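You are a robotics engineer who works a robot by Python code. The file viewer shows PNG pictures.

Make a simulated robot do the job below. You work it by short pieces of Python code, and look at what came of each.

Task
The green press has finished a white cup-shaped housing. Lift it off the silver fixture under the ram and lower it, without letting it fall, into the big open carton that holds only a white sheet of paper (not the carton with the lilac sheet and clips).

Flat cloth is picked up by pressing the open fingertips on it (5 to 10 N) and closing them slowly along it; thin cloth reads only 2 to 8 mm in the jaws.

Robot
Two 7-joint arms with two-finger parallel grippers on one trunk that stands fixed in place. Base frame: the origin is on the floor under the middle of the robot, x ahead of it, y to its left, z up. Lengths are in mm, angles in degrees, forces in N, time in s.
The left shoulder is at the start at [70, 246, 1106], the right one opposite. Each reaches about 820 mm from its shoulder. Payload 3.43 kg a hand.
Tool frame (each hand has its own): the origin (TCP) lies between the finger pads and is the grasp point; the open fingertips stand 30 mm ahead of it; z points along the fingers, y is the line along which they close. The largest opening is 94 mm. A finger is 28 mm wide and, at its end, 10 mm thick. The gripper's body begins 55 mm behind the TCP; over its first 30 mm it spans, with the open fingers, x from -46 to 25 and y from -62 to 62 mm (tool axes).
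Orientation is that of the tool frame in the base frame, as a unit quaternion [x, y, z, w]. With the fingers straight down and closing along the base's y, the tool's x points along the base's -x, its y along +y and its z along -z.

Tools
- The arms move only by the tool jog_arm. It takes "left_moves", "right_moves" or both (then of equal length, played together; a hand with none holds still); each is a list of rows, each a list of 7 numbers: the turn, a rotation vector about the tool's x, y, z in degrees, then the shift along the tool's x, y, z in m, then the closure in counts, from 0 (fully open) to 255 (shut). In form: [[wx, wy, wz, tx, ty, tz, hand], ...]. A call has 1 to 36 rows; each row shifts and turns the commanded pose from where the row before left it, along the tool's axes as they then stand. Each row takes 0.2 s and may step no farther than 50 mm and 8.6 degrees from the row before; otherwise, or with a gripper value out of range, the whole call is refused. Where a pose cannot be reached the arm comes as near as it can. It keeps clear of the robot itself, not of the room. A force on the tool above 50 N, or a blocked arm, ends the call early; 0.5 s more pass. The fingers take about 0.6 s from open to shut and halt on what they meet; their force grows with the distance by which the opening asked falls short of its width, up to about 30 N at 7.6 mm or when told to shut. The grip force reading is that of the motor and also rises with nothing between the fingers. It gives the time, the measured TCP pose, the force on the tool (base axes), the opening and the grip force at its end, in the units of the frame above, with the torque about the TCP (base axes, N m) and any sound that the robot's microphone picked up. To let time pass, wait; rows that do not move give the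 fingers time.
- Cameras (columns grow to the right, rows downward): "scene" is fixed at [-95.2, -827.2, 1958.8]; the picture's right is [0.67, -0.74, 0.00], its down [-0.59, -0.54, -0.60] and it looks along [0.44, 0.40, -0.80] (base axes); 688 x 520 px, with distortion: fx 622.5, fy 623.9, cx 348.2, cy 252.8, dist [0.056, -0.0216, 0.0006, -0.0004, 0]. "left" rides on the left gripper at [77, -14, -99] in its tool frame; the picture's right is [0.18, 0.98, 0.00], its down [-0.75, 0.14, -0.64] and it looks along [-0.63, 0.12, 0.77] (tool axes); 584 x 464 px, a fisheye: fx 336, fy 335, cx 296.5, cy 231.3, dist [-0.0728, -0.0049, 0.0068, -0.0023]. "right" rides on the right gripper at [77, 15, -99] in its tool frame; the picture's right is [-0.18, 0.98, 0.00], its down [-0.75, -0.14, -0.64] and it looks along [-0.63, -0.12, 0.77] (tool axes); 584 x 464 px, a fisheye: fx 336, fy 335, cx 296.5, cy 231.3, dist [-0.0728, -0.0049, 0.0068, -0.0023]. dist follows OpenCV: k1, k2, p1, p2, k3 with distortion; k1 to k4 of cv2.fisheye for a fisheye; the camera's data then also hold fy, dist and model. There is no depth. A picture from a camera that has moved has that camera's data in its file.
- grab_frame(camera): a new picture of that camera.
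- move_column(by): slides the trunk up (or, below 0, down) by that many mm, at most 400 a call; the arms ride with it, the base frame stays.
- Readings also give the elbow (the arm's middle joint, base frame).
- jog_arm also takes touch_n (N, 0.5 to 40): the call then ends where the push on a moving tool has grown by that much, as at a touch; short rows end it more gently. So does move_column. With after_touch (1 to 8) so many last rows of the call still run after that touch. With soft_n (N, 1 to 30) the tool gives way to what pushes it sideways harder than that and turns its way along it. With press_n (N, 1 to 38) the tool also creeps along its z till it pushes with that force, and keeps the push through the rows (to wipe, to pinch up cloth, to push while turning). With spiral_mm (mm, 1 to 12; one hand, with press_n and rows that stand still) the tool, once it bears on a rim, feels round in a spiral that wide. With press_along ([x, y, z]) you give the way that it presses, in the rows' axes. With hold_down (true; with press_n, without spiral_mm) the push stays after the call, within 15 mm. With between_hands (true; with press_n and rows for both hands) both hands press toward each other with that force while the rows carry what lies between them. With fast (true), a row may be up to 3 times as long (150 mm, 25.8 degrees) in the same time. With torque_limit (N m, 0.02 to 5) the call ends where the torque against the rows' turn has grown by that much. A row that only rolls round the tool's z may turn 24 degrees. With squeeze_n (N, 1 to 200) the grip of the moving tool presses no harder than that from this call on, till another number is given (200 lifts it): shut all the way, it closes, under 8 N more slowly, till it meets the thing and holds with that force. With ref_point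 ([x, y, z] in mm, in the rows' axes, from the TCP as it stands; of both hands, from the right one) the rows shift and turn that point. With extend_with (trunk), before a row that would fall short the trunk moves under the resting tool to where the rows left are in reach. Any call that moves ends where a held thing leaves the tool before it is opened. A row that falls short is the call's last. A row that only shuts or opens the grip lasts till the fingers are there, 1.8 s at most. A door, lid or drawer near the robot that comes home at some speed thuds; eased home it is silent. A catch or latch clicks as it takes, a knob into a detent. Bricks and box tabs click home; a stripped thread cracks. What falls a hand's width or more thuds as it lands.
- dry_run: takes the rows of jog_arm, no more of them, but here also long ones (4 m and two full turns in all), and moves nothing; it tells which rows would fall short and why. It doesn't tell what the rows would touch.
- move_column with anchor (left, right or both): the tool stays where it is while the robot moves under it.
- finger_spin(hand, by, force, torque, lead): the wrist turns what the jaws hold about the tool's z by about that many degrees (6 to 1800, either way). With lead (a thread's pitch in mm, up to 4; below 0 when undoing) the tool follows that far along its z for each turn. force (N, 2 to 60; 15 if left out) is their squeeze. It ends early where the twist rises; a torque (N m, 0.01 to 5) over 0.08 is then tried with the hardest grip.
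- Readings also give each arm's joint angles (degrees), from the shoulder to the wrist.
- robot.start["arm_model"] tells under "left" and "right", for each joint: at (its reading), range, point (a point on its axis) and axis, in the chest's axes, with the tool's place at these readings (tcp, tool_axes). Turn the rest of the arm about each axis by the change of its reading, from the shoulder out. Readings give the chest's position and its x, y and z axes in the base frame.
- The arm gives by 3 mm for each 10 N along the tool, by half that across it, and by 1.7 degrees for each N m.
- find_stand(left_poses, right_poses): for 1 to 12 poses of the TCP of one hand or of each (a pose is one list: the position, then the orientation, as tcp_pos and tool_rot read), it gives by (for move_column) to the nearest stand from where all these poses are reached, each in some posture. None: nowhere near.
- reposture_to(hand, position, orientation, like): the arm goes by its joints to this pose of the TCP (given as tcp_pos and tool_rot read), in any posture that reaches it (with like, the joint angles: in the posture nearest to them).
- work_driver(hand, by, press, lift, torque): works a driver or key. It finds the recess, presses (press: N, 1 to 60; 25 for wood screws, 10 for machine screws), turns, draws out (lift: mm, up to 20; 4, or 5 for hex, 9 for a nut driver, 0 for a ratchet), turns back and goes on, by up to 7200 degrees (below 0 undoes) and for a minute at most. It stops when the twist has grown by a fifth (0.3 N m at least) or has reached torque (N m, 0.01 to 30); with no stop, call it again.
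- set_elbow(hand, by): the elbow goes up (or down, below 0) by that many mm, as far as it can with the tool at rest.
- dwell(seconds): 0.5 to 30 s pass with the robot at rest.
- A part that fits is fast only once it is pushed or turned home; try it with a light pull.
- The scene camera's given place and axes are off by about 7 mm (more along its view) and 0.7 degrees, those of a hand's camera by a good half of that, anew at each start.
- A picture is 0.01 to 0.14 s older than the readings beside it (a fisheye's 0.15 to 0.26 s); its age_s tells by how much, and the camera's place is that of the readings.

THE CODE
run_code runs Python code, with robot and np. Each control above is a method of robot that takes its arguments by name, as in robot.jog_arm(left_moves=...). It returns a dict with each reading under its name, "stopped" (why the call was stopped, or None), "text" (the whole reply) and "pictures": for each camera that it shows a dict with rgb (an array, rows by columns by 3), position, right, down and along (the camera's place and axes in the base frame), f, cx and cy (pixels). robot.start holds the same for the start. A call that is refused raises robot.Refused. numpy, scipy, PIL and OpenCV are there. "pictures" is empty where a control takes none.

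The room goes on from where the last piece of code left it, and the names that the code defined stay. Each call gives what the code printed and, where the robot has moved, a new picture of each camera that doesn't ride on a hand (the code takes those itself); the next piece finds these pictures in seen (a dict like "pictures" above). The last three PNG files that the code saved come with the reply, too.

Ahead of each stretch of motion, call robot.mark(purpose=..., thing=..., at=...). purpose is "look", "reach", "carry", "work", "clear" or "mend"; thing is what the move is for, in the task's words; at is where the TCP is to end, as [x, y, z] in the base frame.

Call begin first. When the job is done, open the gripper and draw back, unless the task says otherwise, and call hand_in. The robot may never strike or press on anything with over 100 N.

Request:
begin()

```text
The code runs in /workdir/runs/start0.
t: 0.0
left_tcp_pos: [527.6, 363.7, 1072.9]
left_tool_rot: [0.0, 1.0, 0.0, 0.0]
left_force: [0.2, 0.0, -0.3]
left_wrist_torque: [-0.01, 0.04, -0.01]
left_finger_gap: 94.1
left_finger_force: 0.1
left_joint angles: [151.7, -5.2, -24.3, 85.9, 40.6, -83.4, -1.3]
left_elbow: [230.6, 231.4, 1350.6]
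right_tcp_pos: [306.9, -347.2, 1091.7]
right_tool_rot: [0.001, 1.0, 0.001, 0.0]
right_force: [-0.5, 1.0, -0.2]
right_wrist_torque: [0.0, 0.0, 0.0]
right_finger_gap: 94.1
right_finger_force: 0.0
right_joint angles: [135.0, 92.3, 81.5, 131.8, 43.2, 161.4, 154.0]
right_elbow: [83.0, -539.0, 1116.9]
trunk travel left (down, up): [-686.0, 154.0]
chest position: [0.7, -1.0, 1106.1]
chest axes: [[1.0, -0.0002, -0.0001], [0.0002, 1.0, 0.0001], [0.0001, -0.0001, 1.0]]
at 0 s; pictures: scene
```

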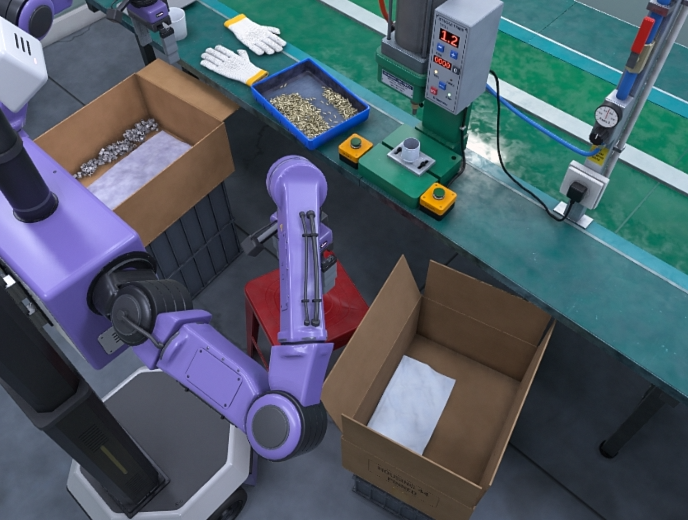

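```python
from PIL import Image
import cv2
print(robot.start.keys())
print(robot.start['arm_model'])
P={}
for c in ['scene','left','right']:
    r=robot.grab_frame(camera=c)
    P[c]=r['pictures'][c]
    print(c,{k:v for k,v in P[c].items() if k!='rgb'})
im=Image.fromarray(P['scene']['rgb'])
im.crop((320,60,500,240)).resize((1080,1080),Image.BICUBIC).save('a.png')
Image.fromarray(P['right']['rgb']).resize((1168,928),Image.BICUBIC).save('b.png')
Image.fromarray(P['left']['rgb']).resize((1168,928),Image.BICUBIC).save('c.png')
```

```text
dict_keys(['stopped', 'text', 't', 'left_tcp_pos', 'left_tool_rot', 'left_force', 'left_wrist_torque', 'left_finger_gap', 'left_finger_force', 'left_joint angles', 'left_elbow', 'right_tcp_pos', 'right_tool_rot', 'right_force', 'right_wrist_torque', 'right_finger_gap', 'right_finger_force', 'right_joint angles', 'right_elbow', 'trunk travel left (down, up)', 'chest position', 'chest axes', 'pictures', 'arm_model'])
{'left': {'at': [151.73, -5.21, -24.32, 85.95, 40.57, -83.44, -1.27], 'range': [[-66.0, 170.0], [-23.0, 147.0], [-147.0, 147.0], [2.0, 144.0], [-164.0, 164.0], [-164.0, 164.0], [-172.0, 172.0]], 'point': [[69.9, 177.2, 0.1], [69.9, 246.4, 0.1], [110.8, 238.5, 76.2], [230.7, 232.2, 242.2], [334.1, 271.8, 233.1], [527.8, 363.4, 156.8], [527.8, 363.4, 101.8]], 'axis': [[0.0, -1.0, 0.0001], [-0.8808, 0.0, 0.4735], [-0.4715, 0.0908, -0.8772], [-0.3235, 0.9075, 0.2679], [-0.8517, -0.4026, 0.3355], [0.0191, -0.8656, 0.5003], [-0.0005, 0.0002, 1.0]], 'slides': [False, False, False, False, False, False, False], 'tcp': [527.9, 363.3, -33.2], 'tool_axes': [[-1.0, -0.0001, -0.0005], [-0.0001, 1.0, -0.0002], [0.0005, -0.0002, -1.0]]}, 'right': {'at': [135.01, 92.27, 81.49, 131.83, 43.16, 161.44, 154.0], 'range': [[-66.0, 170.0], [-23.0, 147.0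], [-147.0, 147.0], [2.0, 144.0], [-164.0, 164.0], [-164.0, 164.0], [-172.0, 172.0]], 'point': [[69.9, -177.0, 0.1], [69.9, -246.2, 0.1], [67.4, -333.0, -2.3], [85.6, -536.7, 9.6], [166.9, -491.3, 70.2], [307.3, -346.4, 175.1], [307.3, -346.3, 120.1]], 'axis': [[0.0, -1.0, 0.0001], [0.7073, -0.0001, -0.707], [-0.028, -0.9992, -0.0279], [-0.595, -0.0058, 0.8037], [0.6172, 0.6372, 0.4615], [0.3796, 0.7788, -0.4993], [0.0004, 0.0009, -1.0]], 'slides': [False, False, False, False, False, False, False], 'tcp': [307.4, -346.2, -14.9], 'tool_axes': [[-1.0, -0.0003, -0.0004], [-0.0003, 1.0, 0.0009], [0.0004, 0.0009, -1.0]]}}
scene {'position': array([ -95.2, -827.2, 1958.8]), 'right': array([ 0.6726, -0.74  ,  0.    ]), 'down': array([-0.5939, -0.5398, -0.5966]), 'along': array([ 0.4415,  0.4013, -0.8025]), 'f': 622.5, 'cx': 348.2, 'cy': 252.8, 'fy': 623.9, 'dist': array([ 0.056 , -0.0216,  0.0006, -0.0004,  0.    ]), 'model': 'radial', 'age_s': 0.046}
left {'position': array([ 450.5,  348.7, 1171.8]), 'right': array([-1.835e-01,  9.830e-01,  2.000e-04]), 'down': array([0.7537, 0.1406, 0.6419]), 'along': array([ 0.6309,  0.1179, -0.7668]), 'f': 336.0, 'cx': 296.5, 'cy': 231.3, 'fy': 335.0, 'dist': array([-0.0728, -0.0049,  0.0068, -0.0023]), 'model': 'fisheye', 'age_s': 0.213}
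right {'position': array([ 229.7, -329.8, 1192. ]), 'right': array([0.1826, 0.9832, 0.001 ]), 'down': array([ 0.7551, -0.1408,  0.6403]), 'along': array([ 0.6297, -0.1162, -0.7681]), 'f': 336.0, 'cx': 296.5, 'cy': 231.3, 'fy': 335.0, 'dist': array([-0.0728, -0.0049,  0.0068, -0.0023]), 'model': 'fisheye', 'age_s': 0.203}
at 0 s; pictures: a.png, b.png, c.png
```

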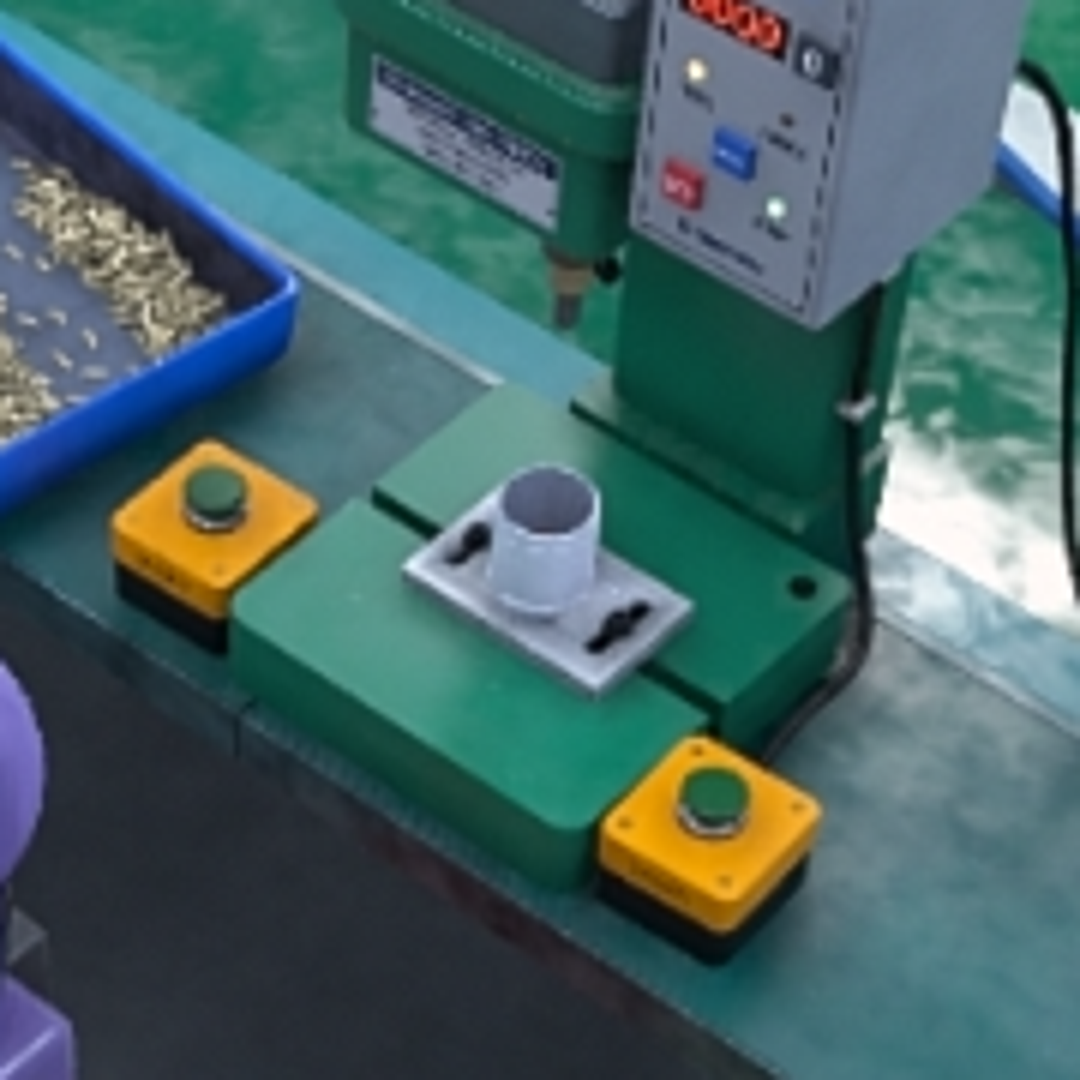

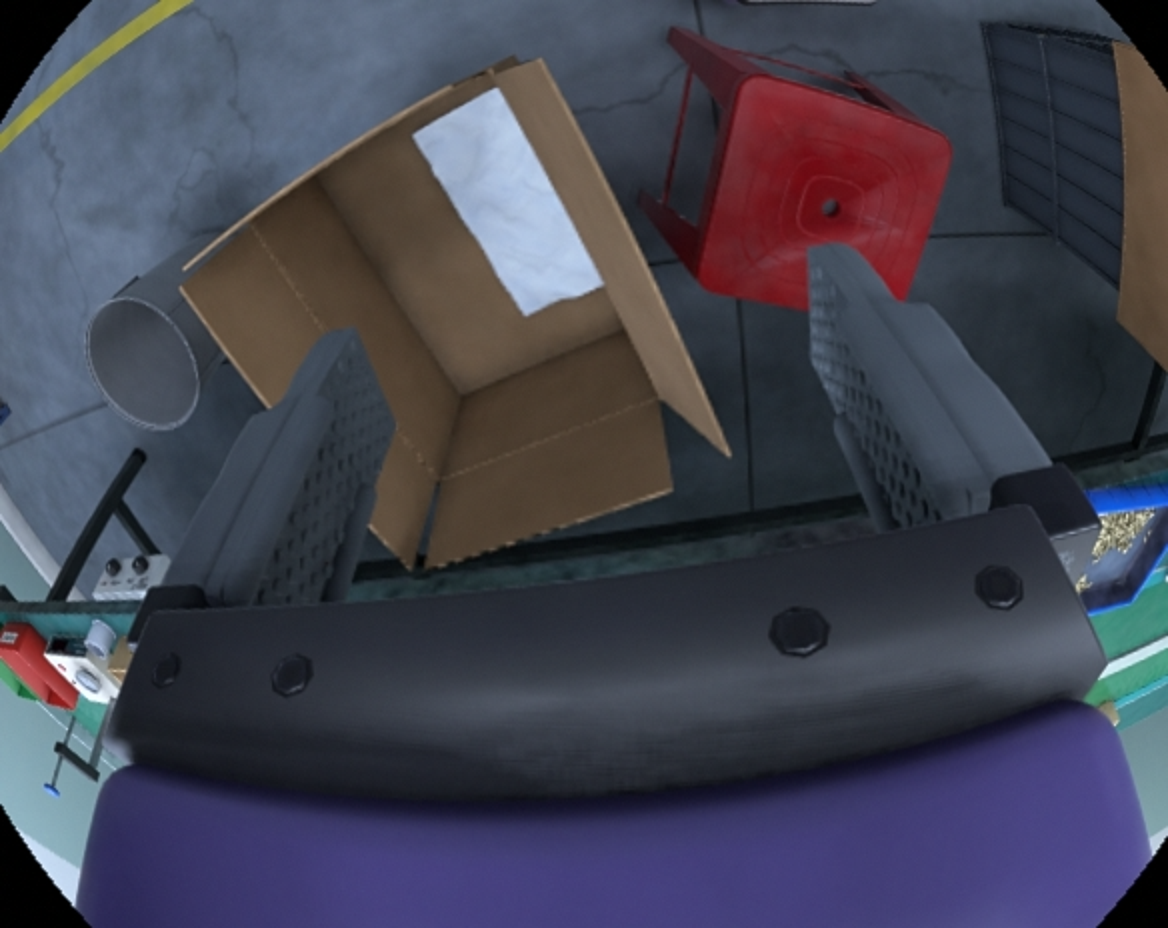

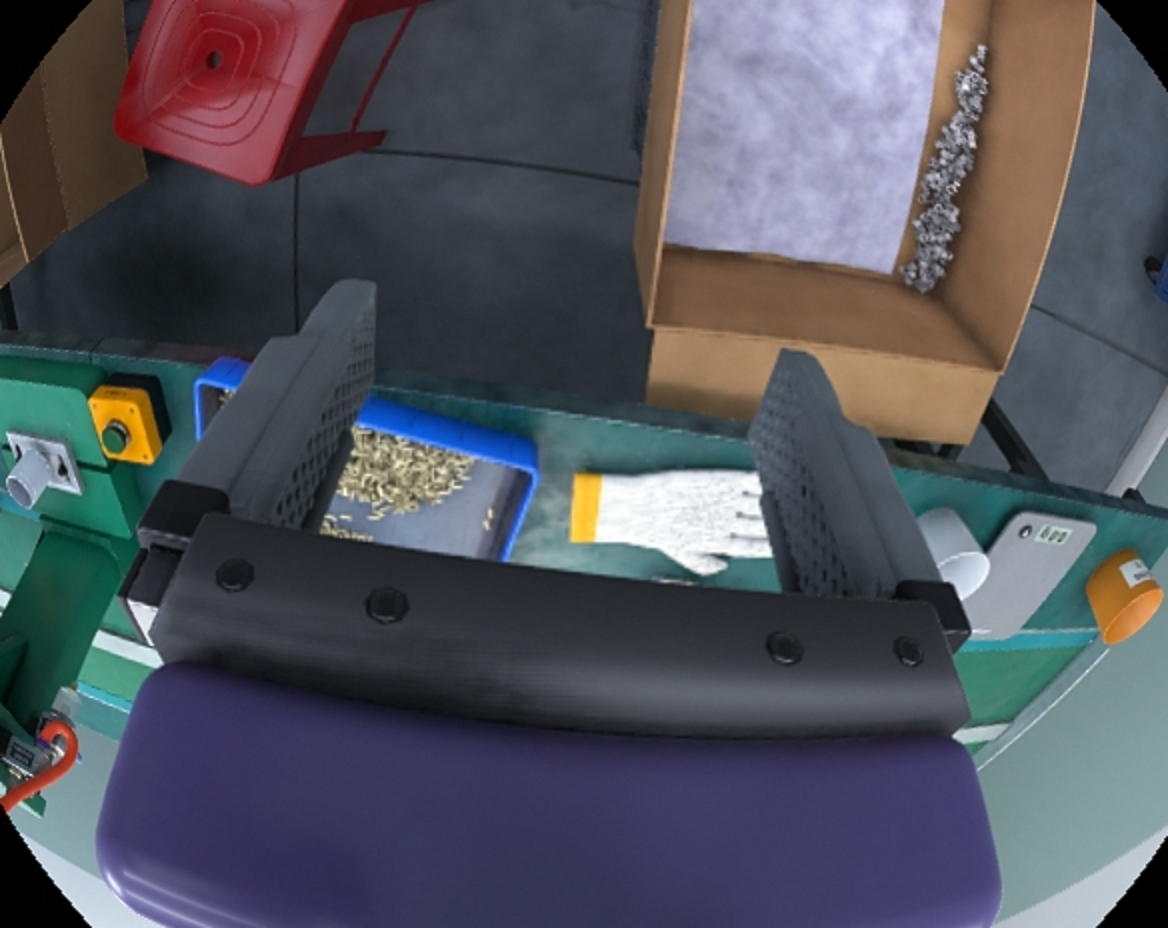

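```python
from scipy.spatial.transform import Rotation as Rot
def K(p): return np.array([[p['f'],0,p['cx']],[0,p.get('fy',p['f']),p['cy']],[0,0,1.]])
def RM(p): return np.array([p['right'],p['down'],p['along']]).T
def ray(p,u,v):
    pt=np.array([[[u,v]]],float)
    if p['model']=='fisheye':
        xd=np.array([(u-p['cx'])/p['f'],(v-p['cy'])/p['fy']]); td=np.linalg.norm(xd); k=p['dist']; t=td
        for i in range(30):
            g=t*(1+k[0]*t**2+k[1]*t**4+k[2]*t**6+k[3]*t**8)-td
            dg=1+3*k[0]*t**2+5*k[1]*t**4+7*k[2]*t**6+9*k[3]*t**8
            t-=g/dg
        d=np.r_[xd/max(td,1e-9)*np.sin(t),np.cos(t)]
    else:
        n=cv2.undistortPoints(pt,K(p),np.array(p['dist']))[0,0]; d=np.r_[n,1]
    d=RM(p)@d
    return np.array(p['position'],float),d/np.linalg.norm(d)
def proj(p,X):
    c=RM(p).T@(np.array(X,float)-p['position'])
    if p['model']=='fisheye':
        r=np.hypot(c[0],c[1]); t=np.arctan2(r,c[2]); k=p['dist']
        td=t*(1+k[0]*t**2+k[1]*t**4+k[2]*t**6+k[3]*t**8)
        return np.array([p['cx']+p['f']*td*c[0]/r,p['cy']+p['fy']*td*c[1]/r])
    return cv2.projectPoints(c.reshape(1,3),np.zeros(3),np.zeros(3),K(p),np.array(p['dist']))[0][0,0]
def tri(*rs):
    A=np.zeros((3,3));b=np.zeros(3)
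    for o,d in rs:
        M=np.eye(3)-np.outer(d,d);A+=M;b+=M@o
    X=np.linalg.solve(A,b)
    return X.round(1),[round(float(np.linalg.norm(np.cross(X-o,d))),1) for o,d in rs]
def atz(p,u,v,z):
    o,d=ray(p,u,v); return (o+d*(z-o[2])/d[2]).round(1)
def zoom(p,box,s,name,grid=10,pts=[]):
    from PIL import ImageDraw
    im=Image.fromarray(p['rgb']).crop(box).resize(((box[2]-box[0])*s,(box[3]-box[1])*s),Image.BICUBIC)
    d=ImageDraw.Draw(im)
    for u in range((box[0]//grid+1)*grid,box[2],grid):
        x=(u-box[0]+.5)*s; d.line([(x,0),(x,8)],fill='yellow'); d.text((x+2,8),str(u),fill='yellow')
    for v in range((box[1]//grid+1)*grid,box[3],grid):
        y=(v-box[1]+.5)*s; d.line([(0,y),(8,y)],fill='yellow'); d.text((10,y-4),str(v),fill='yellow')
    for X in pts:
        u,v=proj(p,X); x=(u-box[0]+.5)*s;y=(v-box[1]+.5)*s; d.ellipse([x-2,y-2,x+2,y+2],fill='red')
    im.save(name)
zoom(P['left'],(0,160,110,280),9,'a.png')
zoom(P['scene'],(310,230,570,520),4,'b.png',20)
zoom(P['right'],(70,10,390,300),4,'c.png',20)
```

```text
at 0 s; pictures: a.png, b.png, c.png
```

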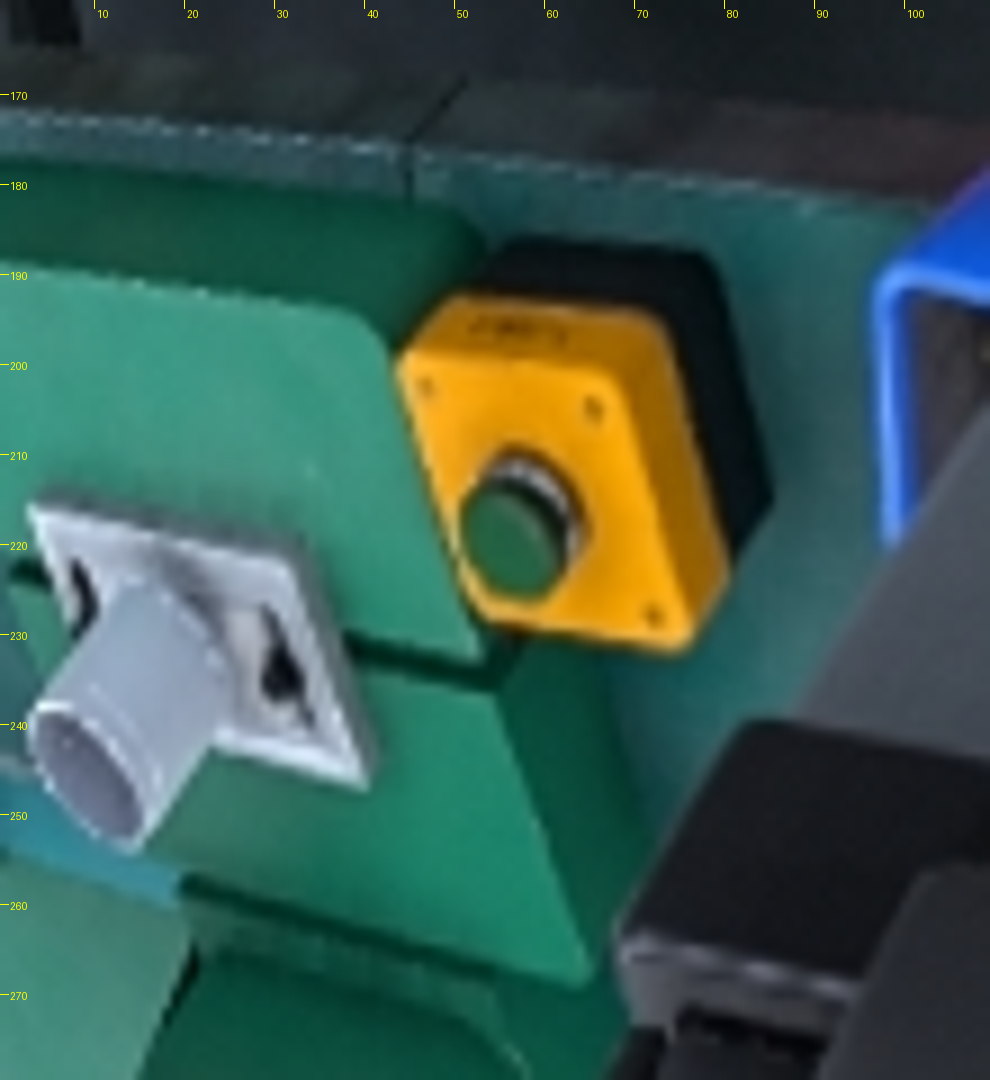

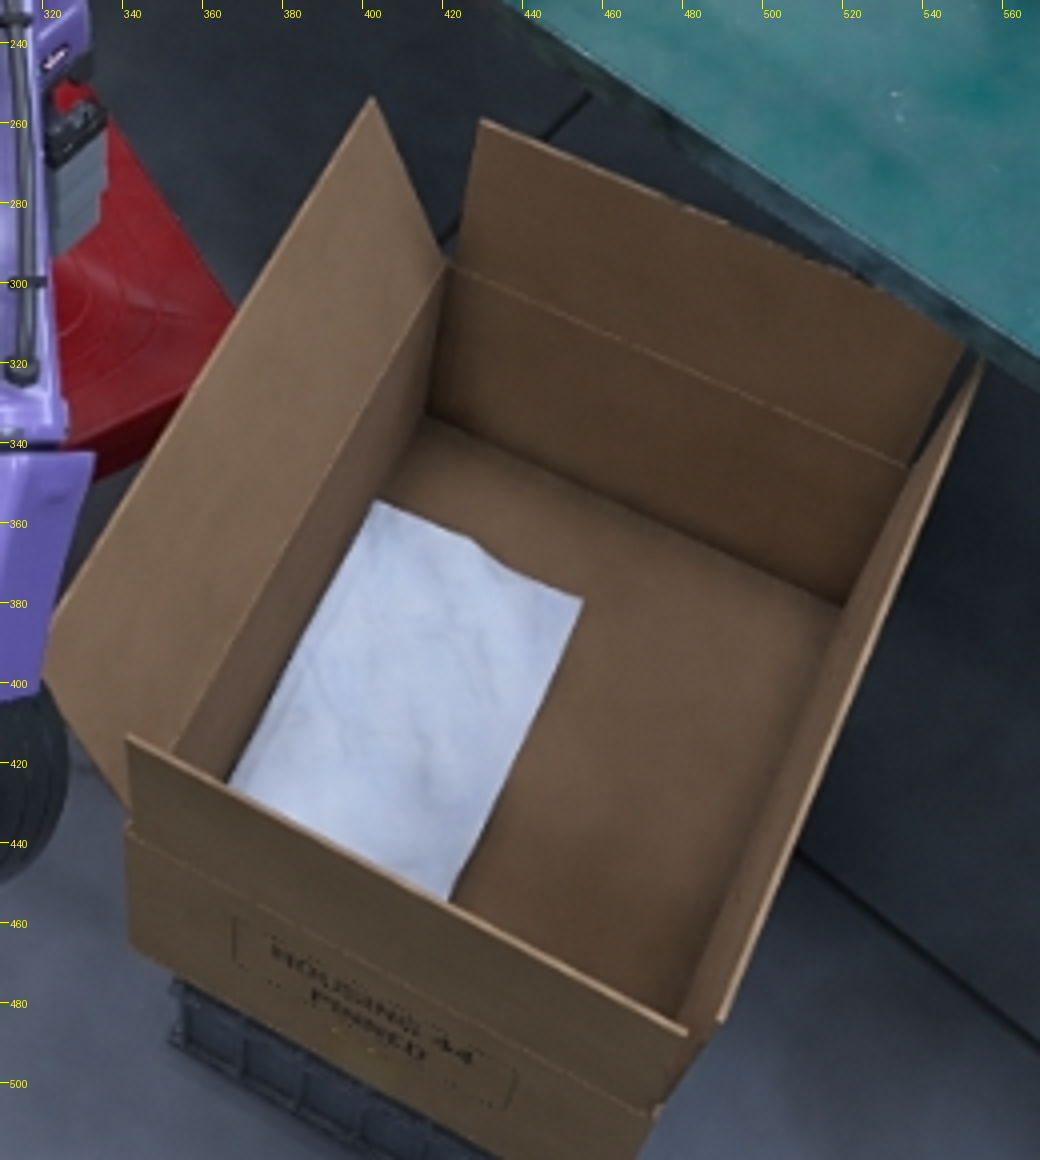

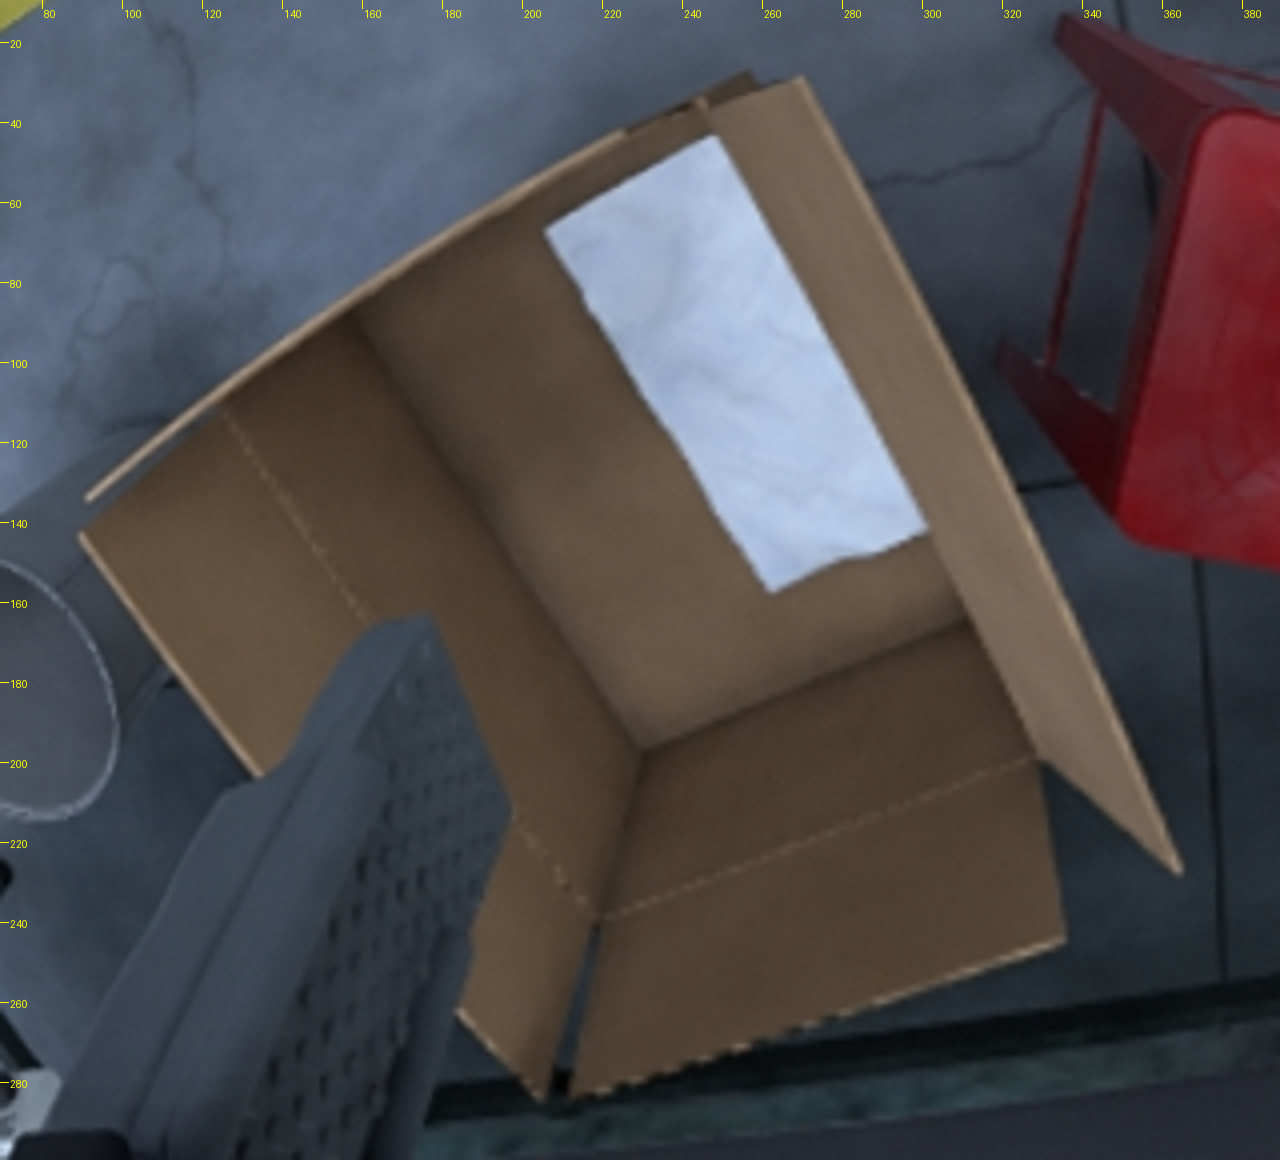

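```python
S,L,R=P['scene'],P['left'],P['right']
def sa(x,y): return (320+x/6-.5,60+y/6-.5)
def la(x,y): return (x/9-.5,160+y/9-.5)
for n,a,b in [('cup top',(548,500),(85,778)),('button L',(215,490),(511,540)),('plate nearL',(404,570),(292,560)),('plate nearR',(594,692),(28,506)),('plate farL',(505,478),(366,786)),('base farL',(500,383),(585,985)),('slotL near',(363,500),(480,655)),('table seam',(243,708),(410,150))]:
    print(n,tri(ray(S,*sa(*a)),ray(L,*la(*b))))
def sb(x,y): return (310+x/4-.5,230+y/4-.5)
def rb(x,y): return (70+x/4-.5,10+y/4-.5)
for n,a,b in [('flapL far tip',(372,97),(1181,875)),('flapFar L',(482,120),(1065,940)),('flapFar R',(965,345),(572,1098)),('rim farL',(445,263),(1040,757)),('rim farR',(910,467),(597,918)),('floor farL',(427,413),(970,622)),('floor farR',(842,607),(643,750)),('paper farL',(376,499),(928,527)),('paper farR',(584,599),(772,593)),('flapR near',(722,1020),(82,537)),('flapNear R',(686,1033),(87,498)),('flapNear L',(128,736),(700,100)),('rim nearR',(657,1112),(220,405)),('flapL near',(38,660),(803,78)),('flapR far',(982,360),(543,1100))]:
    print(n,tri(ray(S,*sb(*a)),ray(R,*rb(*b))))
```

```text
cup top (array([ 867.3, -162.4,  852.7]), [7.9, 7.9])
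button L (array([813.5, -21.6, 806.6]), [8.4, 8.4])
plate nearL (array([ 839. , -110. ,  798.5]), [7.8, 7.8])
plate nearR (array([ 837.2, -217.1,  800.4]), [6.9, 6.9])
plate farL (array([ 906.9, -110.2,  802.4]), [9.9, 9.9])
base farL (array([965.4, -62.4, 793.8]), [6.7, 6.7])
slotL near (array([867.2, -62.7, 788.9]), [8.5, 8.5])
table seam (array([764.3, -81. , 748.2]), [9.7, 9.7])
flapL far tip (array([ 751.1, -258. ,  588.2]), [5.3, 5.3])
flapFar L (array([ 774.5, -332. ,  605.6]), [5.8, 5.8])
flapFar R (array([ 825.7, -661.9,  632.6]), [1.1, 1.1])
rim farL (array([ 755.1, -331.8,  446.5]), [8.9, 8.9])
rim farR (array([ 821.2, -667.1,  470.6]), [10.4, 10.4])
floor farL (array([ 699.2, -368.2,  346.4]), [9.8, 9.8])
floor farR (array([ 822.3, -667.1,  252.2]), [12.2, 12.2])
paper farL (array([ 616.5, -385.3,  352.9]), [10.1, 10.1])
paper farR (array([ 698.7, -522.8,  251.8]), [13.2, 13.2])
flapR near (array([ 372.2, -780.6,  659.9]), [8.7, 8.7])
flapNear R (array([ 355. , -770.4,  656.2]), [9.7, 9.7])
flapNear L (array([ 282.2, -435.7,  611. ]), [22.3, 22.3])
rim nearR (array([ 366.5, -775.3,  493.1]), [9.9, 9.9])
flapL near (array([ 273.9, -384. ,  655.7]), [15.6, 15.6])
flapR far (array([ 815.6, -676.5,  642.4]), [1.9, 1.9])
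at 0 s; pictures: none, as the robot has not moved
```

```python
def onvert(p,u,v,xy):
    o,d=ray(p,u,v); t=np.dot(np.array(xy)-o[:2],d[:2])/np.dot(d[:2],d[:2]); return (o+t*d).round(1)
ct=atz(S,*sa(548,500),853);print(ct)
for n,a in [('tip',(566,326)),('holder bottom',(568,290)),('holder top',(568,255)),('cup bot',(540,585))]:
    print(n,onvert(S,*sa(*a),ct[:2]))
zoom(S,(360,0,520,220),5,'a.png',10)
zoom(S,(220,140,360,320),6,'b.png',10)
zoom(L,(0,200,120,420),5,'c.png',10)
```

```text
[ 877.4 -158.3  853. ]
tip [ 877.1 -157.9  947.5]
holder bottom [ 876.7 -157.3  965.8]
holder top [ 875.8 -156.   983.1]
cup bot [ 877.7 -158.8  803.3]
at 0 s; pictures: a.png, b.png, c.png
```

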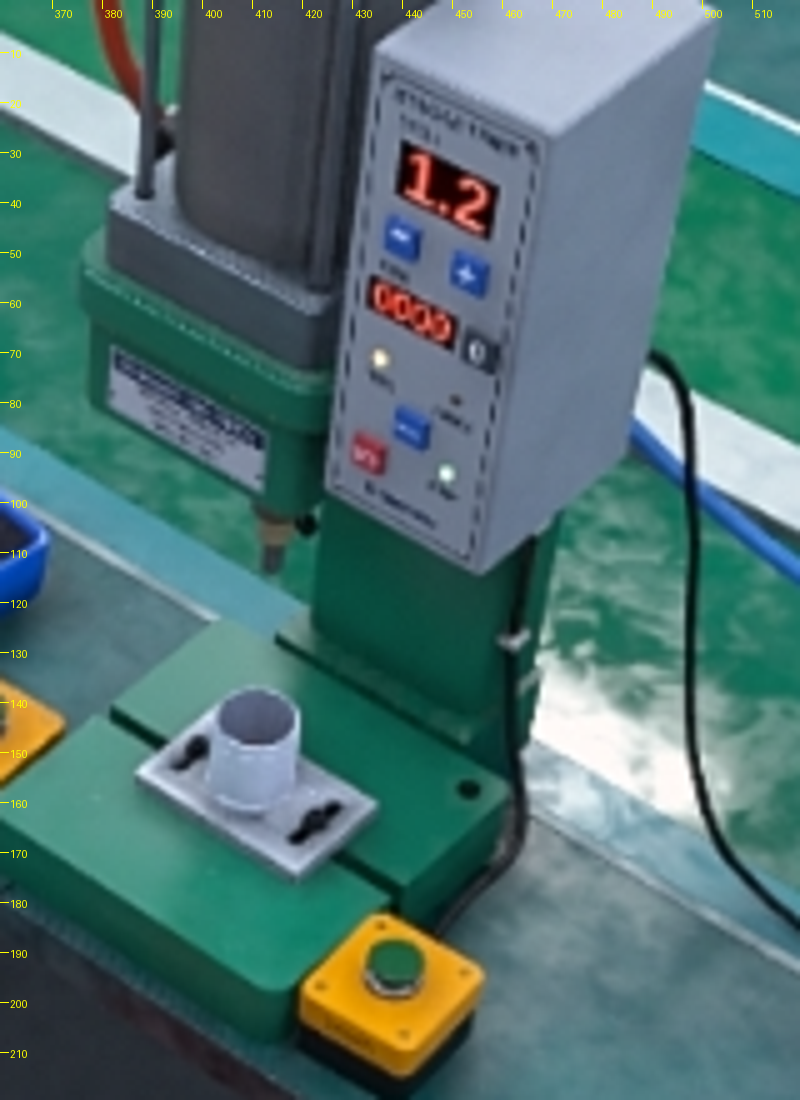

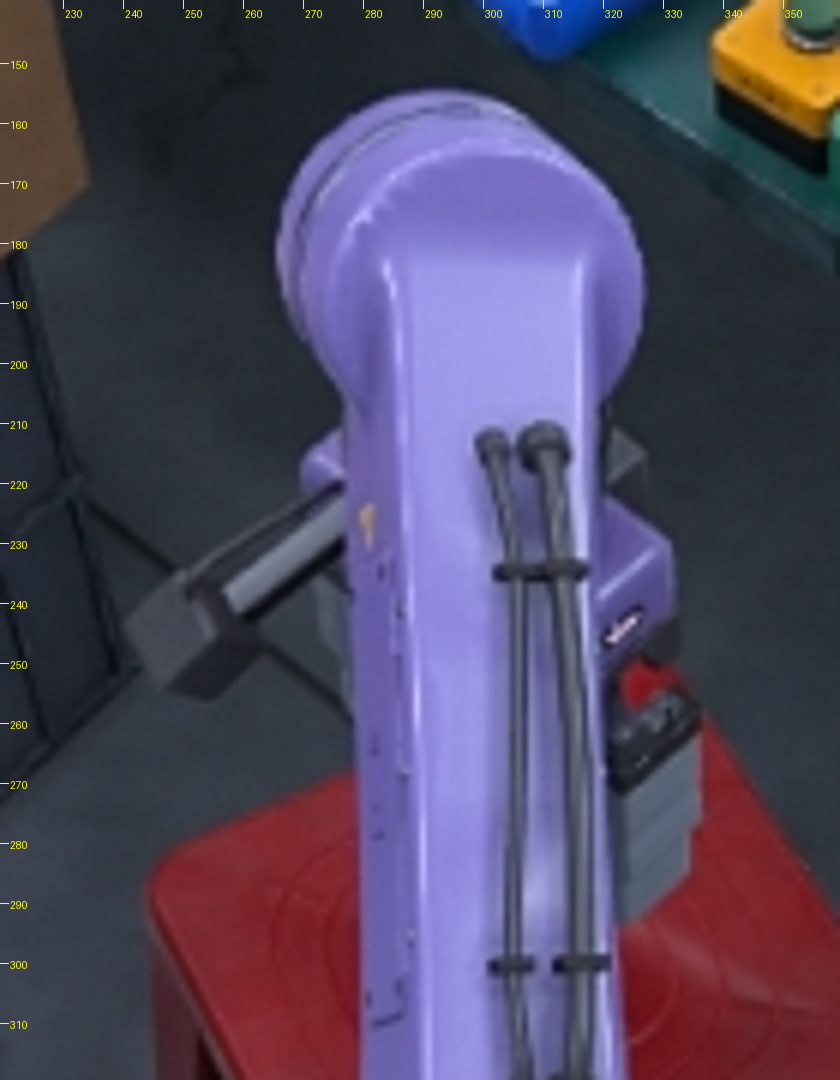

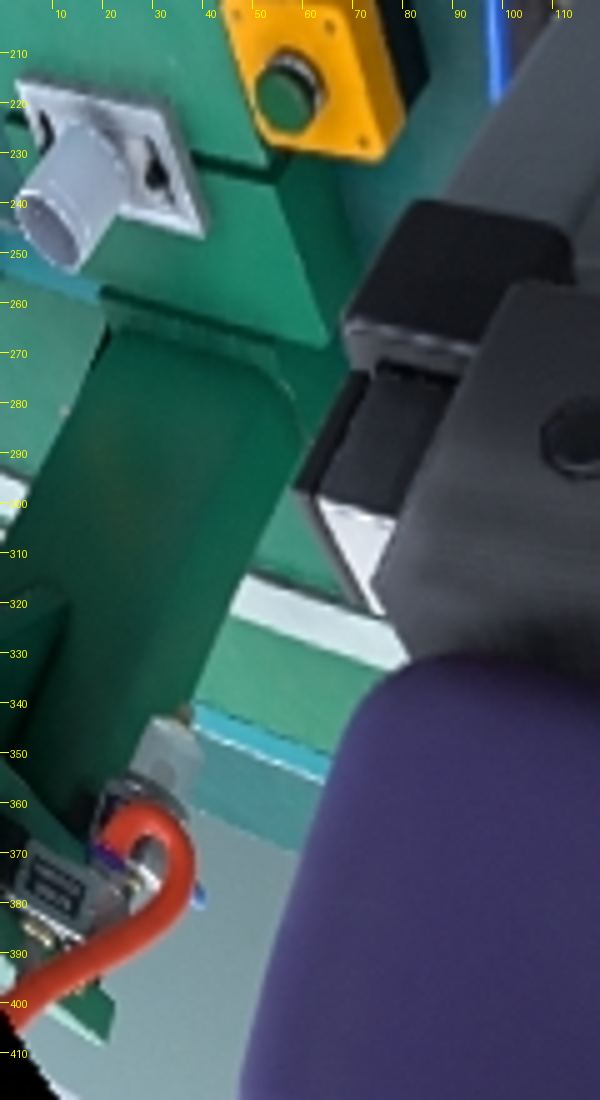

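```python
AM=robot.start['arm_model']
def fk(q,side='right',chest=np.array([0.7,-1.0,1106.1])):
    m=AM[side]; Rr=np.eye(3); t=np.zeros(3); pts=[];axs=[]
    for i in range(7):
        p=np.array(m['point'][i]);a=np.array(m['axis'][i]);a=a/np.linalg.norm(a)
        pts.append(Rr@p+t+chest);axs.append(Rr@a)
        Ri=Rot.from_rotvec(a*np.radians(q[i]-m['at'][i])).as_matrix()
        t=Rr@(p-Ri@p)+t; Rr=Rr@Ri
    return Rr@np.array(m['tcp'])+t+chest, Rr@np.array(m['tool_axes']).T, np.array(pts),np.array(axs)
def ori(tilt,yaw,up=True):
    t=np.radians(tilt)
    z=np.array([np.sin(t),0,-np.cos(t)]); x=np.array([-np.cos(t),0,-np.sin(t)])
    if up: x=-x
    M=np.array([x,np.cross(z,x),z]).T
    return Rot.from_euler('z',yaw,degrees=True).as_matrix()@M
def quat(M): return Rot.from_matrix(M).as_quat().round(5).tolist()
for cx in (867,877):
  for up in (True,False):
    for tilt in (50,55,60,65,70,75,85):
        M=ori(tilt,6,up); p=np.array([cx,-160,835])-12*M[:,2]
        r=robot.find_stand(right_poses=[p.tolist()+quat(M)])
        print(cx,up,tilt,r['text'][:200].replace('\n',' | '))
q0=robot.start['right_joint angles']
for e in range(2,60,8):
    q=list(q0);q[3]=e;f=fk(q);print(e,np.linalg.norm(f[2][5]-f[2][1]).round(1))
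```

```text
867 True 50 by: None
867 True 55 by: None
867 True 60 by: None
867 True 65 by: None
867 True 70 by: None
867 True 75 by: None
867 True 85 by: None
867 False 50 by: None
867 False 55 by: None
867 False 60 by: None
867 False 65 by: None
867 False 70 by: None
867 False 75 by: None
867 False 85 by: None
877 True 50 by: None
877 True 55 by: None
877 True 60 by: None
877 True 65 by: None
877 True 70 by: None
877 True 75 by: None
877 True 85 by: None
877 False 50 by: None
877 False 55 by: None
877 False 60 by: None
877 False 65 by: None
877 False 70 by: None
877 False 75 by: None
877 False 85 by: None
2 625.0
10 626.8
18 625.7
26 621.5
34 614.2
42 604.1
50 590.9
58 574.9
at 0 s; pictures: scene
```

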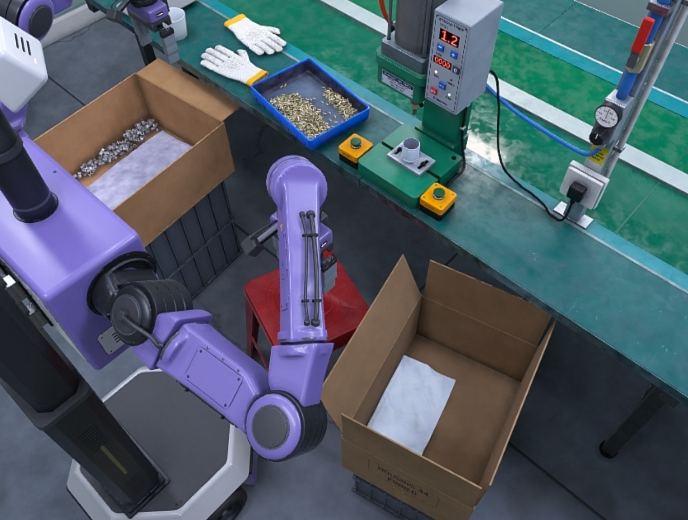

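```python
from scipy.optimize import least_squares
rng=np.array(AM['right']['range'])
def ik(p,M,q0,cz=1106.1,w=0.002,side='right'):
    ch=np.array([0.7,-1.0,cz])
    def f(q):
        a,b,_,_=fk(q,side,ch)
        return np.r_[a-p,np.degrees(Rot.from_matrix(M.T@b).as_rotvec())*3,w*(q-q0)]
    s=least_squares(f,np.clip(q0,rng[:,0]+1.01,rng[:,1]-1.01),bounds=(rng[:,0]+1,rng[:,1]-1),max_nfev=80)
    return s.x,np.linalg.norm(s.fun[:6])
for up in (True,False):
    for tilt in (60,70,80,90):
        out=[]
        for x in (780,800,820,835,850,860):
            M=ori(tilt,6,up); p=np.array([x,-160,838])
            r=robot.find_stand(right_poses=[p.tolist()+quat(M)])
            out.append((x,r.get('by')))
        print(up,tilt,out)
print(r)
```

```text
True 60 [(780, -100.0), (800, -100.0), (820, -100.0), (835, None), (850, None), (860, None)]
True 70 [(780, -200.0), (800, -200.0), (820, -200.0), (835, -200.0), (850, None), (860, None)]
True 80 [(780, -200.0), (800, -200.0), (820, -200.0), (835, -200.0), (850, None), (860, None)]
True 90 [(780, -200.0), (800, -200.0), (820, -200.0), (835, -200.0), (850, None), (860, None)]
False 60 [(780, -100.0), (800, -100.0), (820, -100.0), (835, None), (850, None), (860, None)]
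False 70 [(780, -200.0), (800, -200.0), (820, -200.0), (835, -200.0), (850, None), (860, None)]
False 80 [(780, -200.0), (800, -200.0), (820, -200.0), (835, -200.0), (850, None), (860, None)]
False 90 [(780, -200.0), (800, -200.0), (820, -200.0), (835, -200.0), (850, None), (860, None)]
{'stopped': None, 'text': 'by: None', 'by': None, 'pictures': {}}
at 0 s; pictures: scene
```

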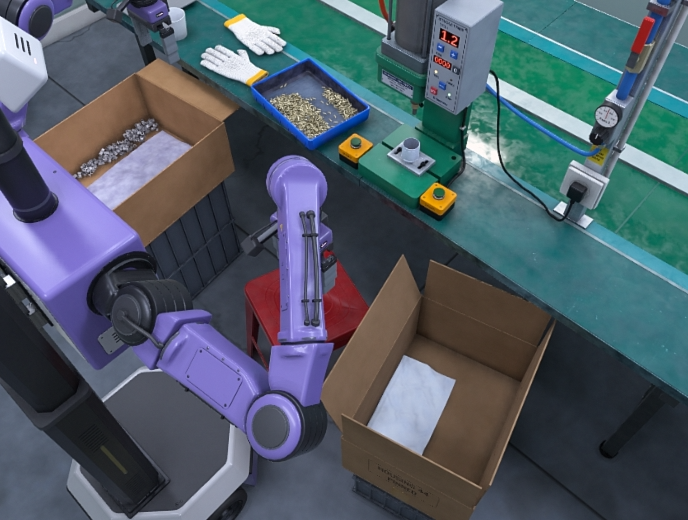

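```python
def pose(r,side='right'):
    return np.array(r[side+'_tcp_pos'],float),Rot.from_quat(r[side+'_tool_rot']).as_matrix()
def rows_from(p0,R0,poses):
    out=[]
    for p,M,g in poses:
        w=np.degrees(Rot.from_matrix(R0.T@M).as_rotvec()); t=R0.T@(np.array(p)-p0)/1000
        out.append([float(v) for v in np.r_[w,t]]+[int(round(g))]); p0=np.array(p,float);R0=M
    return out
p0,R0=pose(robot.start)
for x in (840,855,865,875,885):
    M=ori(80,6,False)
    r=robot.dry_run(right_moves=rows_from(p0,R0,[([600,-250,1080],ori(60,6,False),0),([780,-170,1075],M,0),([x,-160,1073],M,0)]))
    print(x,r['text'])
print(r)
```

```text
840 right hand would fall short: row 1, 2, 3 (row 1: joint 3, 7 at its end (1 is at the shoulder); short by 231.0 mm and 46.0 degrees; another posture of the arm reaches the last pose; with extend_with the robot looks for a place from which the rows are in reach)
855 right hand would fall short: row 1, 2, 3 (row 1: joint 3, 7 at its end (1 is at the shoulder); short by 231.0 mm and 46.0 degrees; another posture of the arm reaches the last pose; with extend_with the robot looks for a place from which the rows are in reach)
865 right hand would fall short: row 1, 2, 3 (row 1: joint 3, 7 at its end (1 is at the shoulder); short by 231.0 mm and 46.0 degrees; another posture of the arm reaches the last pose; with extend_with the robot looks for a place from which the rows are in reach)
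875 right hand would fall short: row 1, 2, 3 (row 1: joint 3, 7 at its end (1 is at the shoulder); short by 231.0 mm and 46.0 degrees; another posture of the arm reaches the last pose; with extend_with the robot looks for a place from which the rows are in reach)
885 right hand would fall short: row 1, 2, 3 (row 1: joint 3, 7 at its end (1 is at the shoulder); short by 231.0 mm and 46.0 degrees; no clear posture reaches the last pose from here; with extend_with the robot looks for a place from which the rows are in reach)
{'stopped': None, 'text': 'right hand would fall short: row 1, 2, 3 (row 1: joint 3, 7 at its end (1 is at the shoulder); short by 231.0 mm and 46.0 degrees; no clear posture reaches the last pose from here; with extend_with the robot looks for a place from which the rows are in reach)', 'right hand would fall short': 'row 1, 2, 3 (row 1: joint 3, 7 at its end (1 is at the shoulder); short by 231.0 mm and 46.0 degrees; no clear posture reaches the last pose from here; with extend_with the robot looks for a place from which the rows are in reach)', 'pictures': {}}
at 0 s; pictures: scene
```

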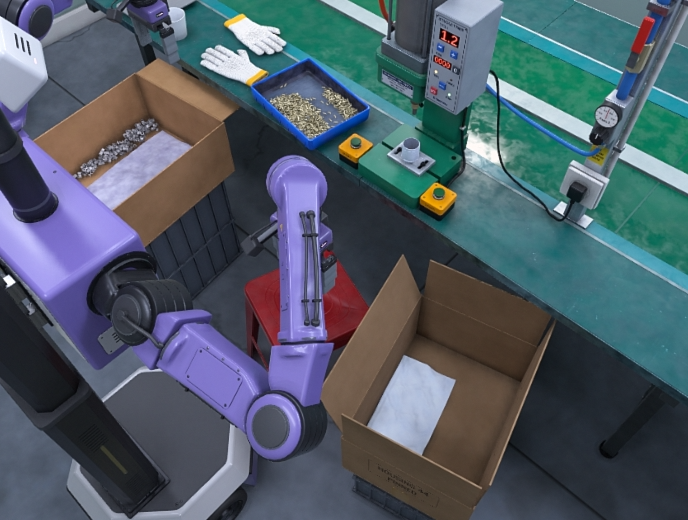

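```python
def adj(p,d):
    q=dict(p); Rr=Rot.from_rotvec(np.radians(d[3:6])).as_matrix()
    q['position']=np.array(p['position'])+d[:3]
    for k in ('right','down','along'): q[k]=Rr@np.array(p[k])
    return q
def rf(x,y): return (x/2-.5,y/2-.5)
free=[('cup top',{'S':sa(548,500),'L':la(85,778)}),('button L',{'S':sa(215,490),'L':la(511,540)}),('plate nearL',{'S':sa(404,570),'L':la(292,560)}),('plate nearR',{'S':sa(594,692),'L':la(28,506)}),('slotL near',{'S':sa(363,500),'L':la(480,655)}),('table seam',{'S':sa(243,708),'L':la(410,150)}),
('flapL far',{'S':sb(372,97),'R':rb(1181,875)}),('flapFar L',{'S':sb(482,120),'R':rb(1065,940)}),('flapR near',{'S':sb(722,1020),'R':rb(82,537)}),('flapNear R',{'S':sb(686,1033),'R':rb(87,498)}),('flapR far',{'S':sb(982,360),'R':rb(543,1100)}),('paper farR',{'S':sb(584,599),'R':rb(772,593)}),
('stool hole',{'R':rf(830,207),'L':rf(214,59)}),('stool foot farR',{'R':rf(640,195)}),
('Lcarton rim farR',{'L':rf(650,327),'S':(224,121)}),('Lcarton rim farL',{'L':rf(1003,373),'S':(136,73)}),('Lflap farR',{'L':rf(647,403),'S':(240,107)}),('Lflap farL',{'L':rf(970,444),'S':(158,58)})]
free=[f for f in free if len(f[1])>1]
box=[((1,1,1),{'S':sb(445,263),'R':rb(1040,757)}),((1,-1,1),{'S':sb(910,467),'R':rb(597,918)}),((1,1,0),{'S':sb(427,413)}),((1,-1,0),{'R':rb(643,750)}),((-1,-1,1),{'S':sb(657,1112),'R':rb(220,405)}),((-1,1,1),{'S':sb(128,826)}),((-1,1,0),{'S':sb(130,945)})]
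C0={'S':S,'L':L,'R':R}
def bpt(b,s):
    c,sn=np.cos(np.radians(b[2])),np.sin(np.radians(b[2]));x=s[0]*b[3]/2;y=s[1]*b[4]/2
    return np.array([b[0]+c*x-sn*y,b[1]+sn*x+c*y,b[5+s[2]]])
X0=np.array([tri(*[ray(C0[c],*uv) for c,uv in o.items()])[0] for n,o in free])
def res(x):
    C={c:adj(C0[c],x[6*i:6*i+6]) for i,c in enumerate('SLR')}; b=x[18:25]; X=x[25:].reshape(-1,3)
    r=[x[0:3]/5,x[3:6]/.45,x[6:9]/2.5,x[9:12]/.25,x[12:15]/2.5,x[15:18]/.25]
    for (n,o),Xi in zip(free,X):
        for c,uv in o.items(): r.append((proj(C[c],Xi)-uv)/.7)
    for s,o in box:
        for c,uv in o.items(): r.append((proj(C[c],bpt(b,s))-uv)/1.)
    return np.concatenate(r)
sol=least_squares(res,np.r_[np.zeros(18),560,-555,13,465,340,250,470,X0.ravel()],loss='soft_l1')
x=sol.x;print(x[:18].reshape(3,6).round(2));B=x[18:25];print(B.round(1))
for (n,o),Xi in zip(free,x[25:].reshape(-1,3)): print(n,Xi.round(1))
print(sol.fun[18:].round(1))
Sc=adj(S,x[:6]);Lc=adj(L,x[6:12]);Rc=adj(R,x[12:18])
for s in [(1,1,1),(1,-1,1),(-1,-1,1),(-1,1,1)]: print(bpt(B,s).round())
```

```text
[[-2.19  3.02 -2.22  0.08  0.49  0.36]
 [-1.04  1.26  0.96  0.02  0.22  0.06]
 [ 1.81 -2.51 -0.39 -0.13 -0.3  -0.45]]
[ 531.3 -554.6   14.   446.9  329.7  295.7  507.7]
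cup top [ 853.5 -153.2  852. ]
button L [798.9 -13.8 807.4]
plate nearL [ 825.  -101.4  798.8]
plate nearR [ 824.2 -208.   800. ]
slotL near [852.  -54.4 789.5]
table seam [750.9 -73.5 748.4]
flapL far [ 692.4 -276.1  657.2]
flapFar L [ 722.5 -341.8  661.7]
flapR near [ 362.2 -774.4  669.9]
flapNear R [ 345.6 -764.5  665.5]
flapR far [ 781.9 -667.   672.2]
paper farR [ 668.9 -521.   297.5]
stool hole [510.3 -96.2 441.7]
Lcarton rim farR [710.8 449.2 655.6]
Lcarton rim farL [668.4 832.3 656.7]
Lflap farR [791.8 465.8 651.8]
Lflap farL [757.6 828.1 668.5]
[-0.1  0.3 -0.   0.3 -0.1  0.2 -0.   0.2  0.  -0.1  0.  -0.1  0.3 -0.6
  0.  -0.5 -0.2  0.4 -0.   0.3 -0.4  0.8 -0.   0.6  0.  -0.3 -0.1 -0.2
  0.  -0.1 -0.  -0.   0.  -0.  -0.  -0.  -0.4  0.3  0.1  0.5  0.2 -3.1
 -0.6 -1.9 -0.2  0.2  0.1  0.3 -0.2  1.7  0.2 -1.5 -0.1  0.3 -0.4  0.4
  0.1 -0.   0.1 -0.   0.1 -0.4  0.3 -0.5  0.1 -0.2  0.2 -0.2  0.1 -0.1
  0.4 -0.4  0.6  0.6  0.2  1.1 -1.5  0.3  0.2  0.1 -0.8 -0.1 -0.4 -0.6
  0.5  0.2  1.2 -0.5]
[ 708. -341.  508.]
[ 788. -660.  508.]
[ 354. -769.  508.]
[ 275. -449.  508.]
at 0 s; pictures: none, as the robot has not moved
```

```python
q0=np.array(robot.start['right_joint angles'])
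tp,TM,pts,axs=fk(q0)
fl=fk(robot.start['left_joint angles'],'left')
pp=list(pts)+[tp,tp+TM@[77,15,-99],tp+TM@[0,-52,30]]+[bpt(B,(a,b,c)) for a in(1,-1) for b in (1,-1) for c in (0,1)]+[fl[0],fl[0]+fl[1]@[0,-52,30],fl[0]+fl[1]@[0,52,30]]
zoom(Sc,(90,0,590,520),2,'a.png',50,pp)
ct=atz(Sc,*sa(548,500),852);print(ct)
print('ram tip',onvert(Sc,*sa(566,326),ct[:2]))
def s5(x,y): return (360+x/5-.5,y/5-.5)
# head front face: label centre lies in the plane y = ram y
def aty(p,u,v,y):
    o,d=ray(p,u,v); return (o+d*(y-o[1])/d[1]).round(1)
def atx(p,u,v,x):
    o,d=ray(p,u,v); return (o+d*(x-o[0])/d[0]).round(1)
h=aty(Sc,*s5(183,458),ct[1]);print('head bottom front mid',h)
for xx in (h[0],h[0]-15): print('box',atx(Sc,*s5(325,487),xx),atx(Sc,*s5(478,573),xx))
for n,a,z in [('btnR',(714,795),807),('base nearR',(560,830),789.5),('base nearL',(238,595),789.5),('boltR',(622,622),806),('boltL',(474,535),806)]: print(n,atz(Sc,*sa(*a),z))
for n,a,z in [('flapNear L',(128,736),665.5),('flapL near',(38,660),657),('flapFar R',(965,345),662)]: print(n,atz(Sc,*sb(*a),z))
print(atz(Rc,*rb(803,78),657),atz(Rc,*rb(572,1098),662),atz(Rc,*rb(700,100),665))
print('paper',[atz(Rc,*rb(*a),297) for a in [(545,232),(772,593)]],atz(Sc,*sb(376,499),297))
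sols=[]
rs=np.random.RandomState(0)
for up in (True,False):
    M=ori(60,6,up);p=np.array([853.5,-153,835])-12*M[:,2]
    print('up',up)
    for i in range(25):
        q,e=ik(p,M,rs.uniform(rng[:,0],rng[:,1]),cz=936)
        if e<1: print(q.round(),fk(q,chest=np.array([.7,-1,936]))[2][3].round())
```

```text
[ 854.3 -152.7  852. ]
ram tip [ 854.4 -152.8  946.2]
head bottom front mid [ 778.7 -152.7 1059.6]
box [ 778.7 -229.1 1086. ] [ 778.7 -309.4 1086.1]
box [ 763.7 -239.2 1100.9] [ 763.7 -318.2 1101. ]
btnR [ 805.5 -284.7  807. ]
base nearR [ 761.2 -241.3  789.5]
base nearL [772.2 -52.  789.5]
boltR [ 857.9 -194.9  806. ]
boltL [ 855.7 -114.6  806. ]
flapNear L [ 269.6 -454.9  665.5]
flapL near [ 270.2 -386.   657. ]
flapFar R [ 785.7 -655.8  662. ]
[ 264.4 -380.1  657. ] [ 798.5 -654.6  662. ] [ 263.3 -419.9  665. ]
paper [array([ 350.5, -607.4,  297. ]), array([ 668.4, -521.2,  297. ])] [ 630.1 -360.9  297. ]
up True
[87. 11. 99. 35. 46. 42. 19.] [ 360. -275.  927.]
[104.   5.  42.  34. 101.  25.  28.] [ 358. -254.  983.]
[108. -12. -13.  35.  34. -17. 171.] [ 350. -194.  997.]
[ 109.   -7.    3.   35.   -1.  -16. -171.] [ 352. -213. 1000.]
[102.   7.  50.  34.  92.  27.  28.] [ 358. -260.  977.]
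[  97.   10.   66.   35.  -89.  -32. -136.] [ 360. -270.  962.]
[  97.   10.   67.   35.  -90.  -33. -136.] [ 360. -270.  961.]
[ 108.  -11.  -10.   35. -162.   17.  -14.] [ 351. -198.  998.]
[  99.    9.   62.   35.  -86.  -31. -136.] [ 359. -268.  966.]
[88. 11. 95. 35. 49. 41. 20.] [ 360. -275.  931.]
[  99.    9.   60.   35.  -84.  -30. -137.] [ 359. -267.  968.]
[98. 10. 65. 34. 76. 32. 27.] [ 360. -269.  963.]
[100.   8.  57.  34.  84.  29.  28.] [ 359. -265.  971.]
[96. 11. 72. 34. 69. 34. 26.] [ 360. -272.  956.]
[105.   3.  33.  34. 113.  22.  26.] [ 357. -246.  990.]
[90. 11. 89. 35. 53. 39. 22.] [ 360. -275.  937.]
[93. 11. 82. 35. 60. 37. 24.] [ 360. -275.  945.]
[109.  -5.   6.  34. 163.  16.   5.] [ 353. -217. 1000.]
[ 84.  11. 108.  35.  38.  44.  16.] [ 360. -272.  917.]
[106.   3.  33.  34. 115.  22.  25.] [ 357. -246.  990.]
[ 108.  -11.  -10.   35. -163.   17.  -14.] [ 351. -199.  998.]
up False
[  82.   10.  114.   35. -123.  -46.   37.] [ 360. -270.  910.]
[  75.  -18. -146.   35.  -41.   51.  154.] [ 348. -173.  885.]
[  75.  -18. -146.   35.  -41.   51.  154.] [ 348. -173.  885.]
[  92.   11.   85.   35. -103.  -38.   43.] [ 360. -275.  942.]
[  75.  -18. -146.   35.  -41.   51.  154.] [ 348. -173.  885.]
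[  97.   10.   67.   35.   74.   33. -153.] [ 360. -270.  961.]
[  75.  -18. -146.   35.  -41.   51.  154.] [ 348. -173.  885.]
[  89.   11.   92.   35. -109.  -40.   42.] [ 360. -276.  933.]
[ 100.    8.   55.   35.   85.   29. -152.] [ 359. -264.  972.]
at 0 s; pictures: a.png
```

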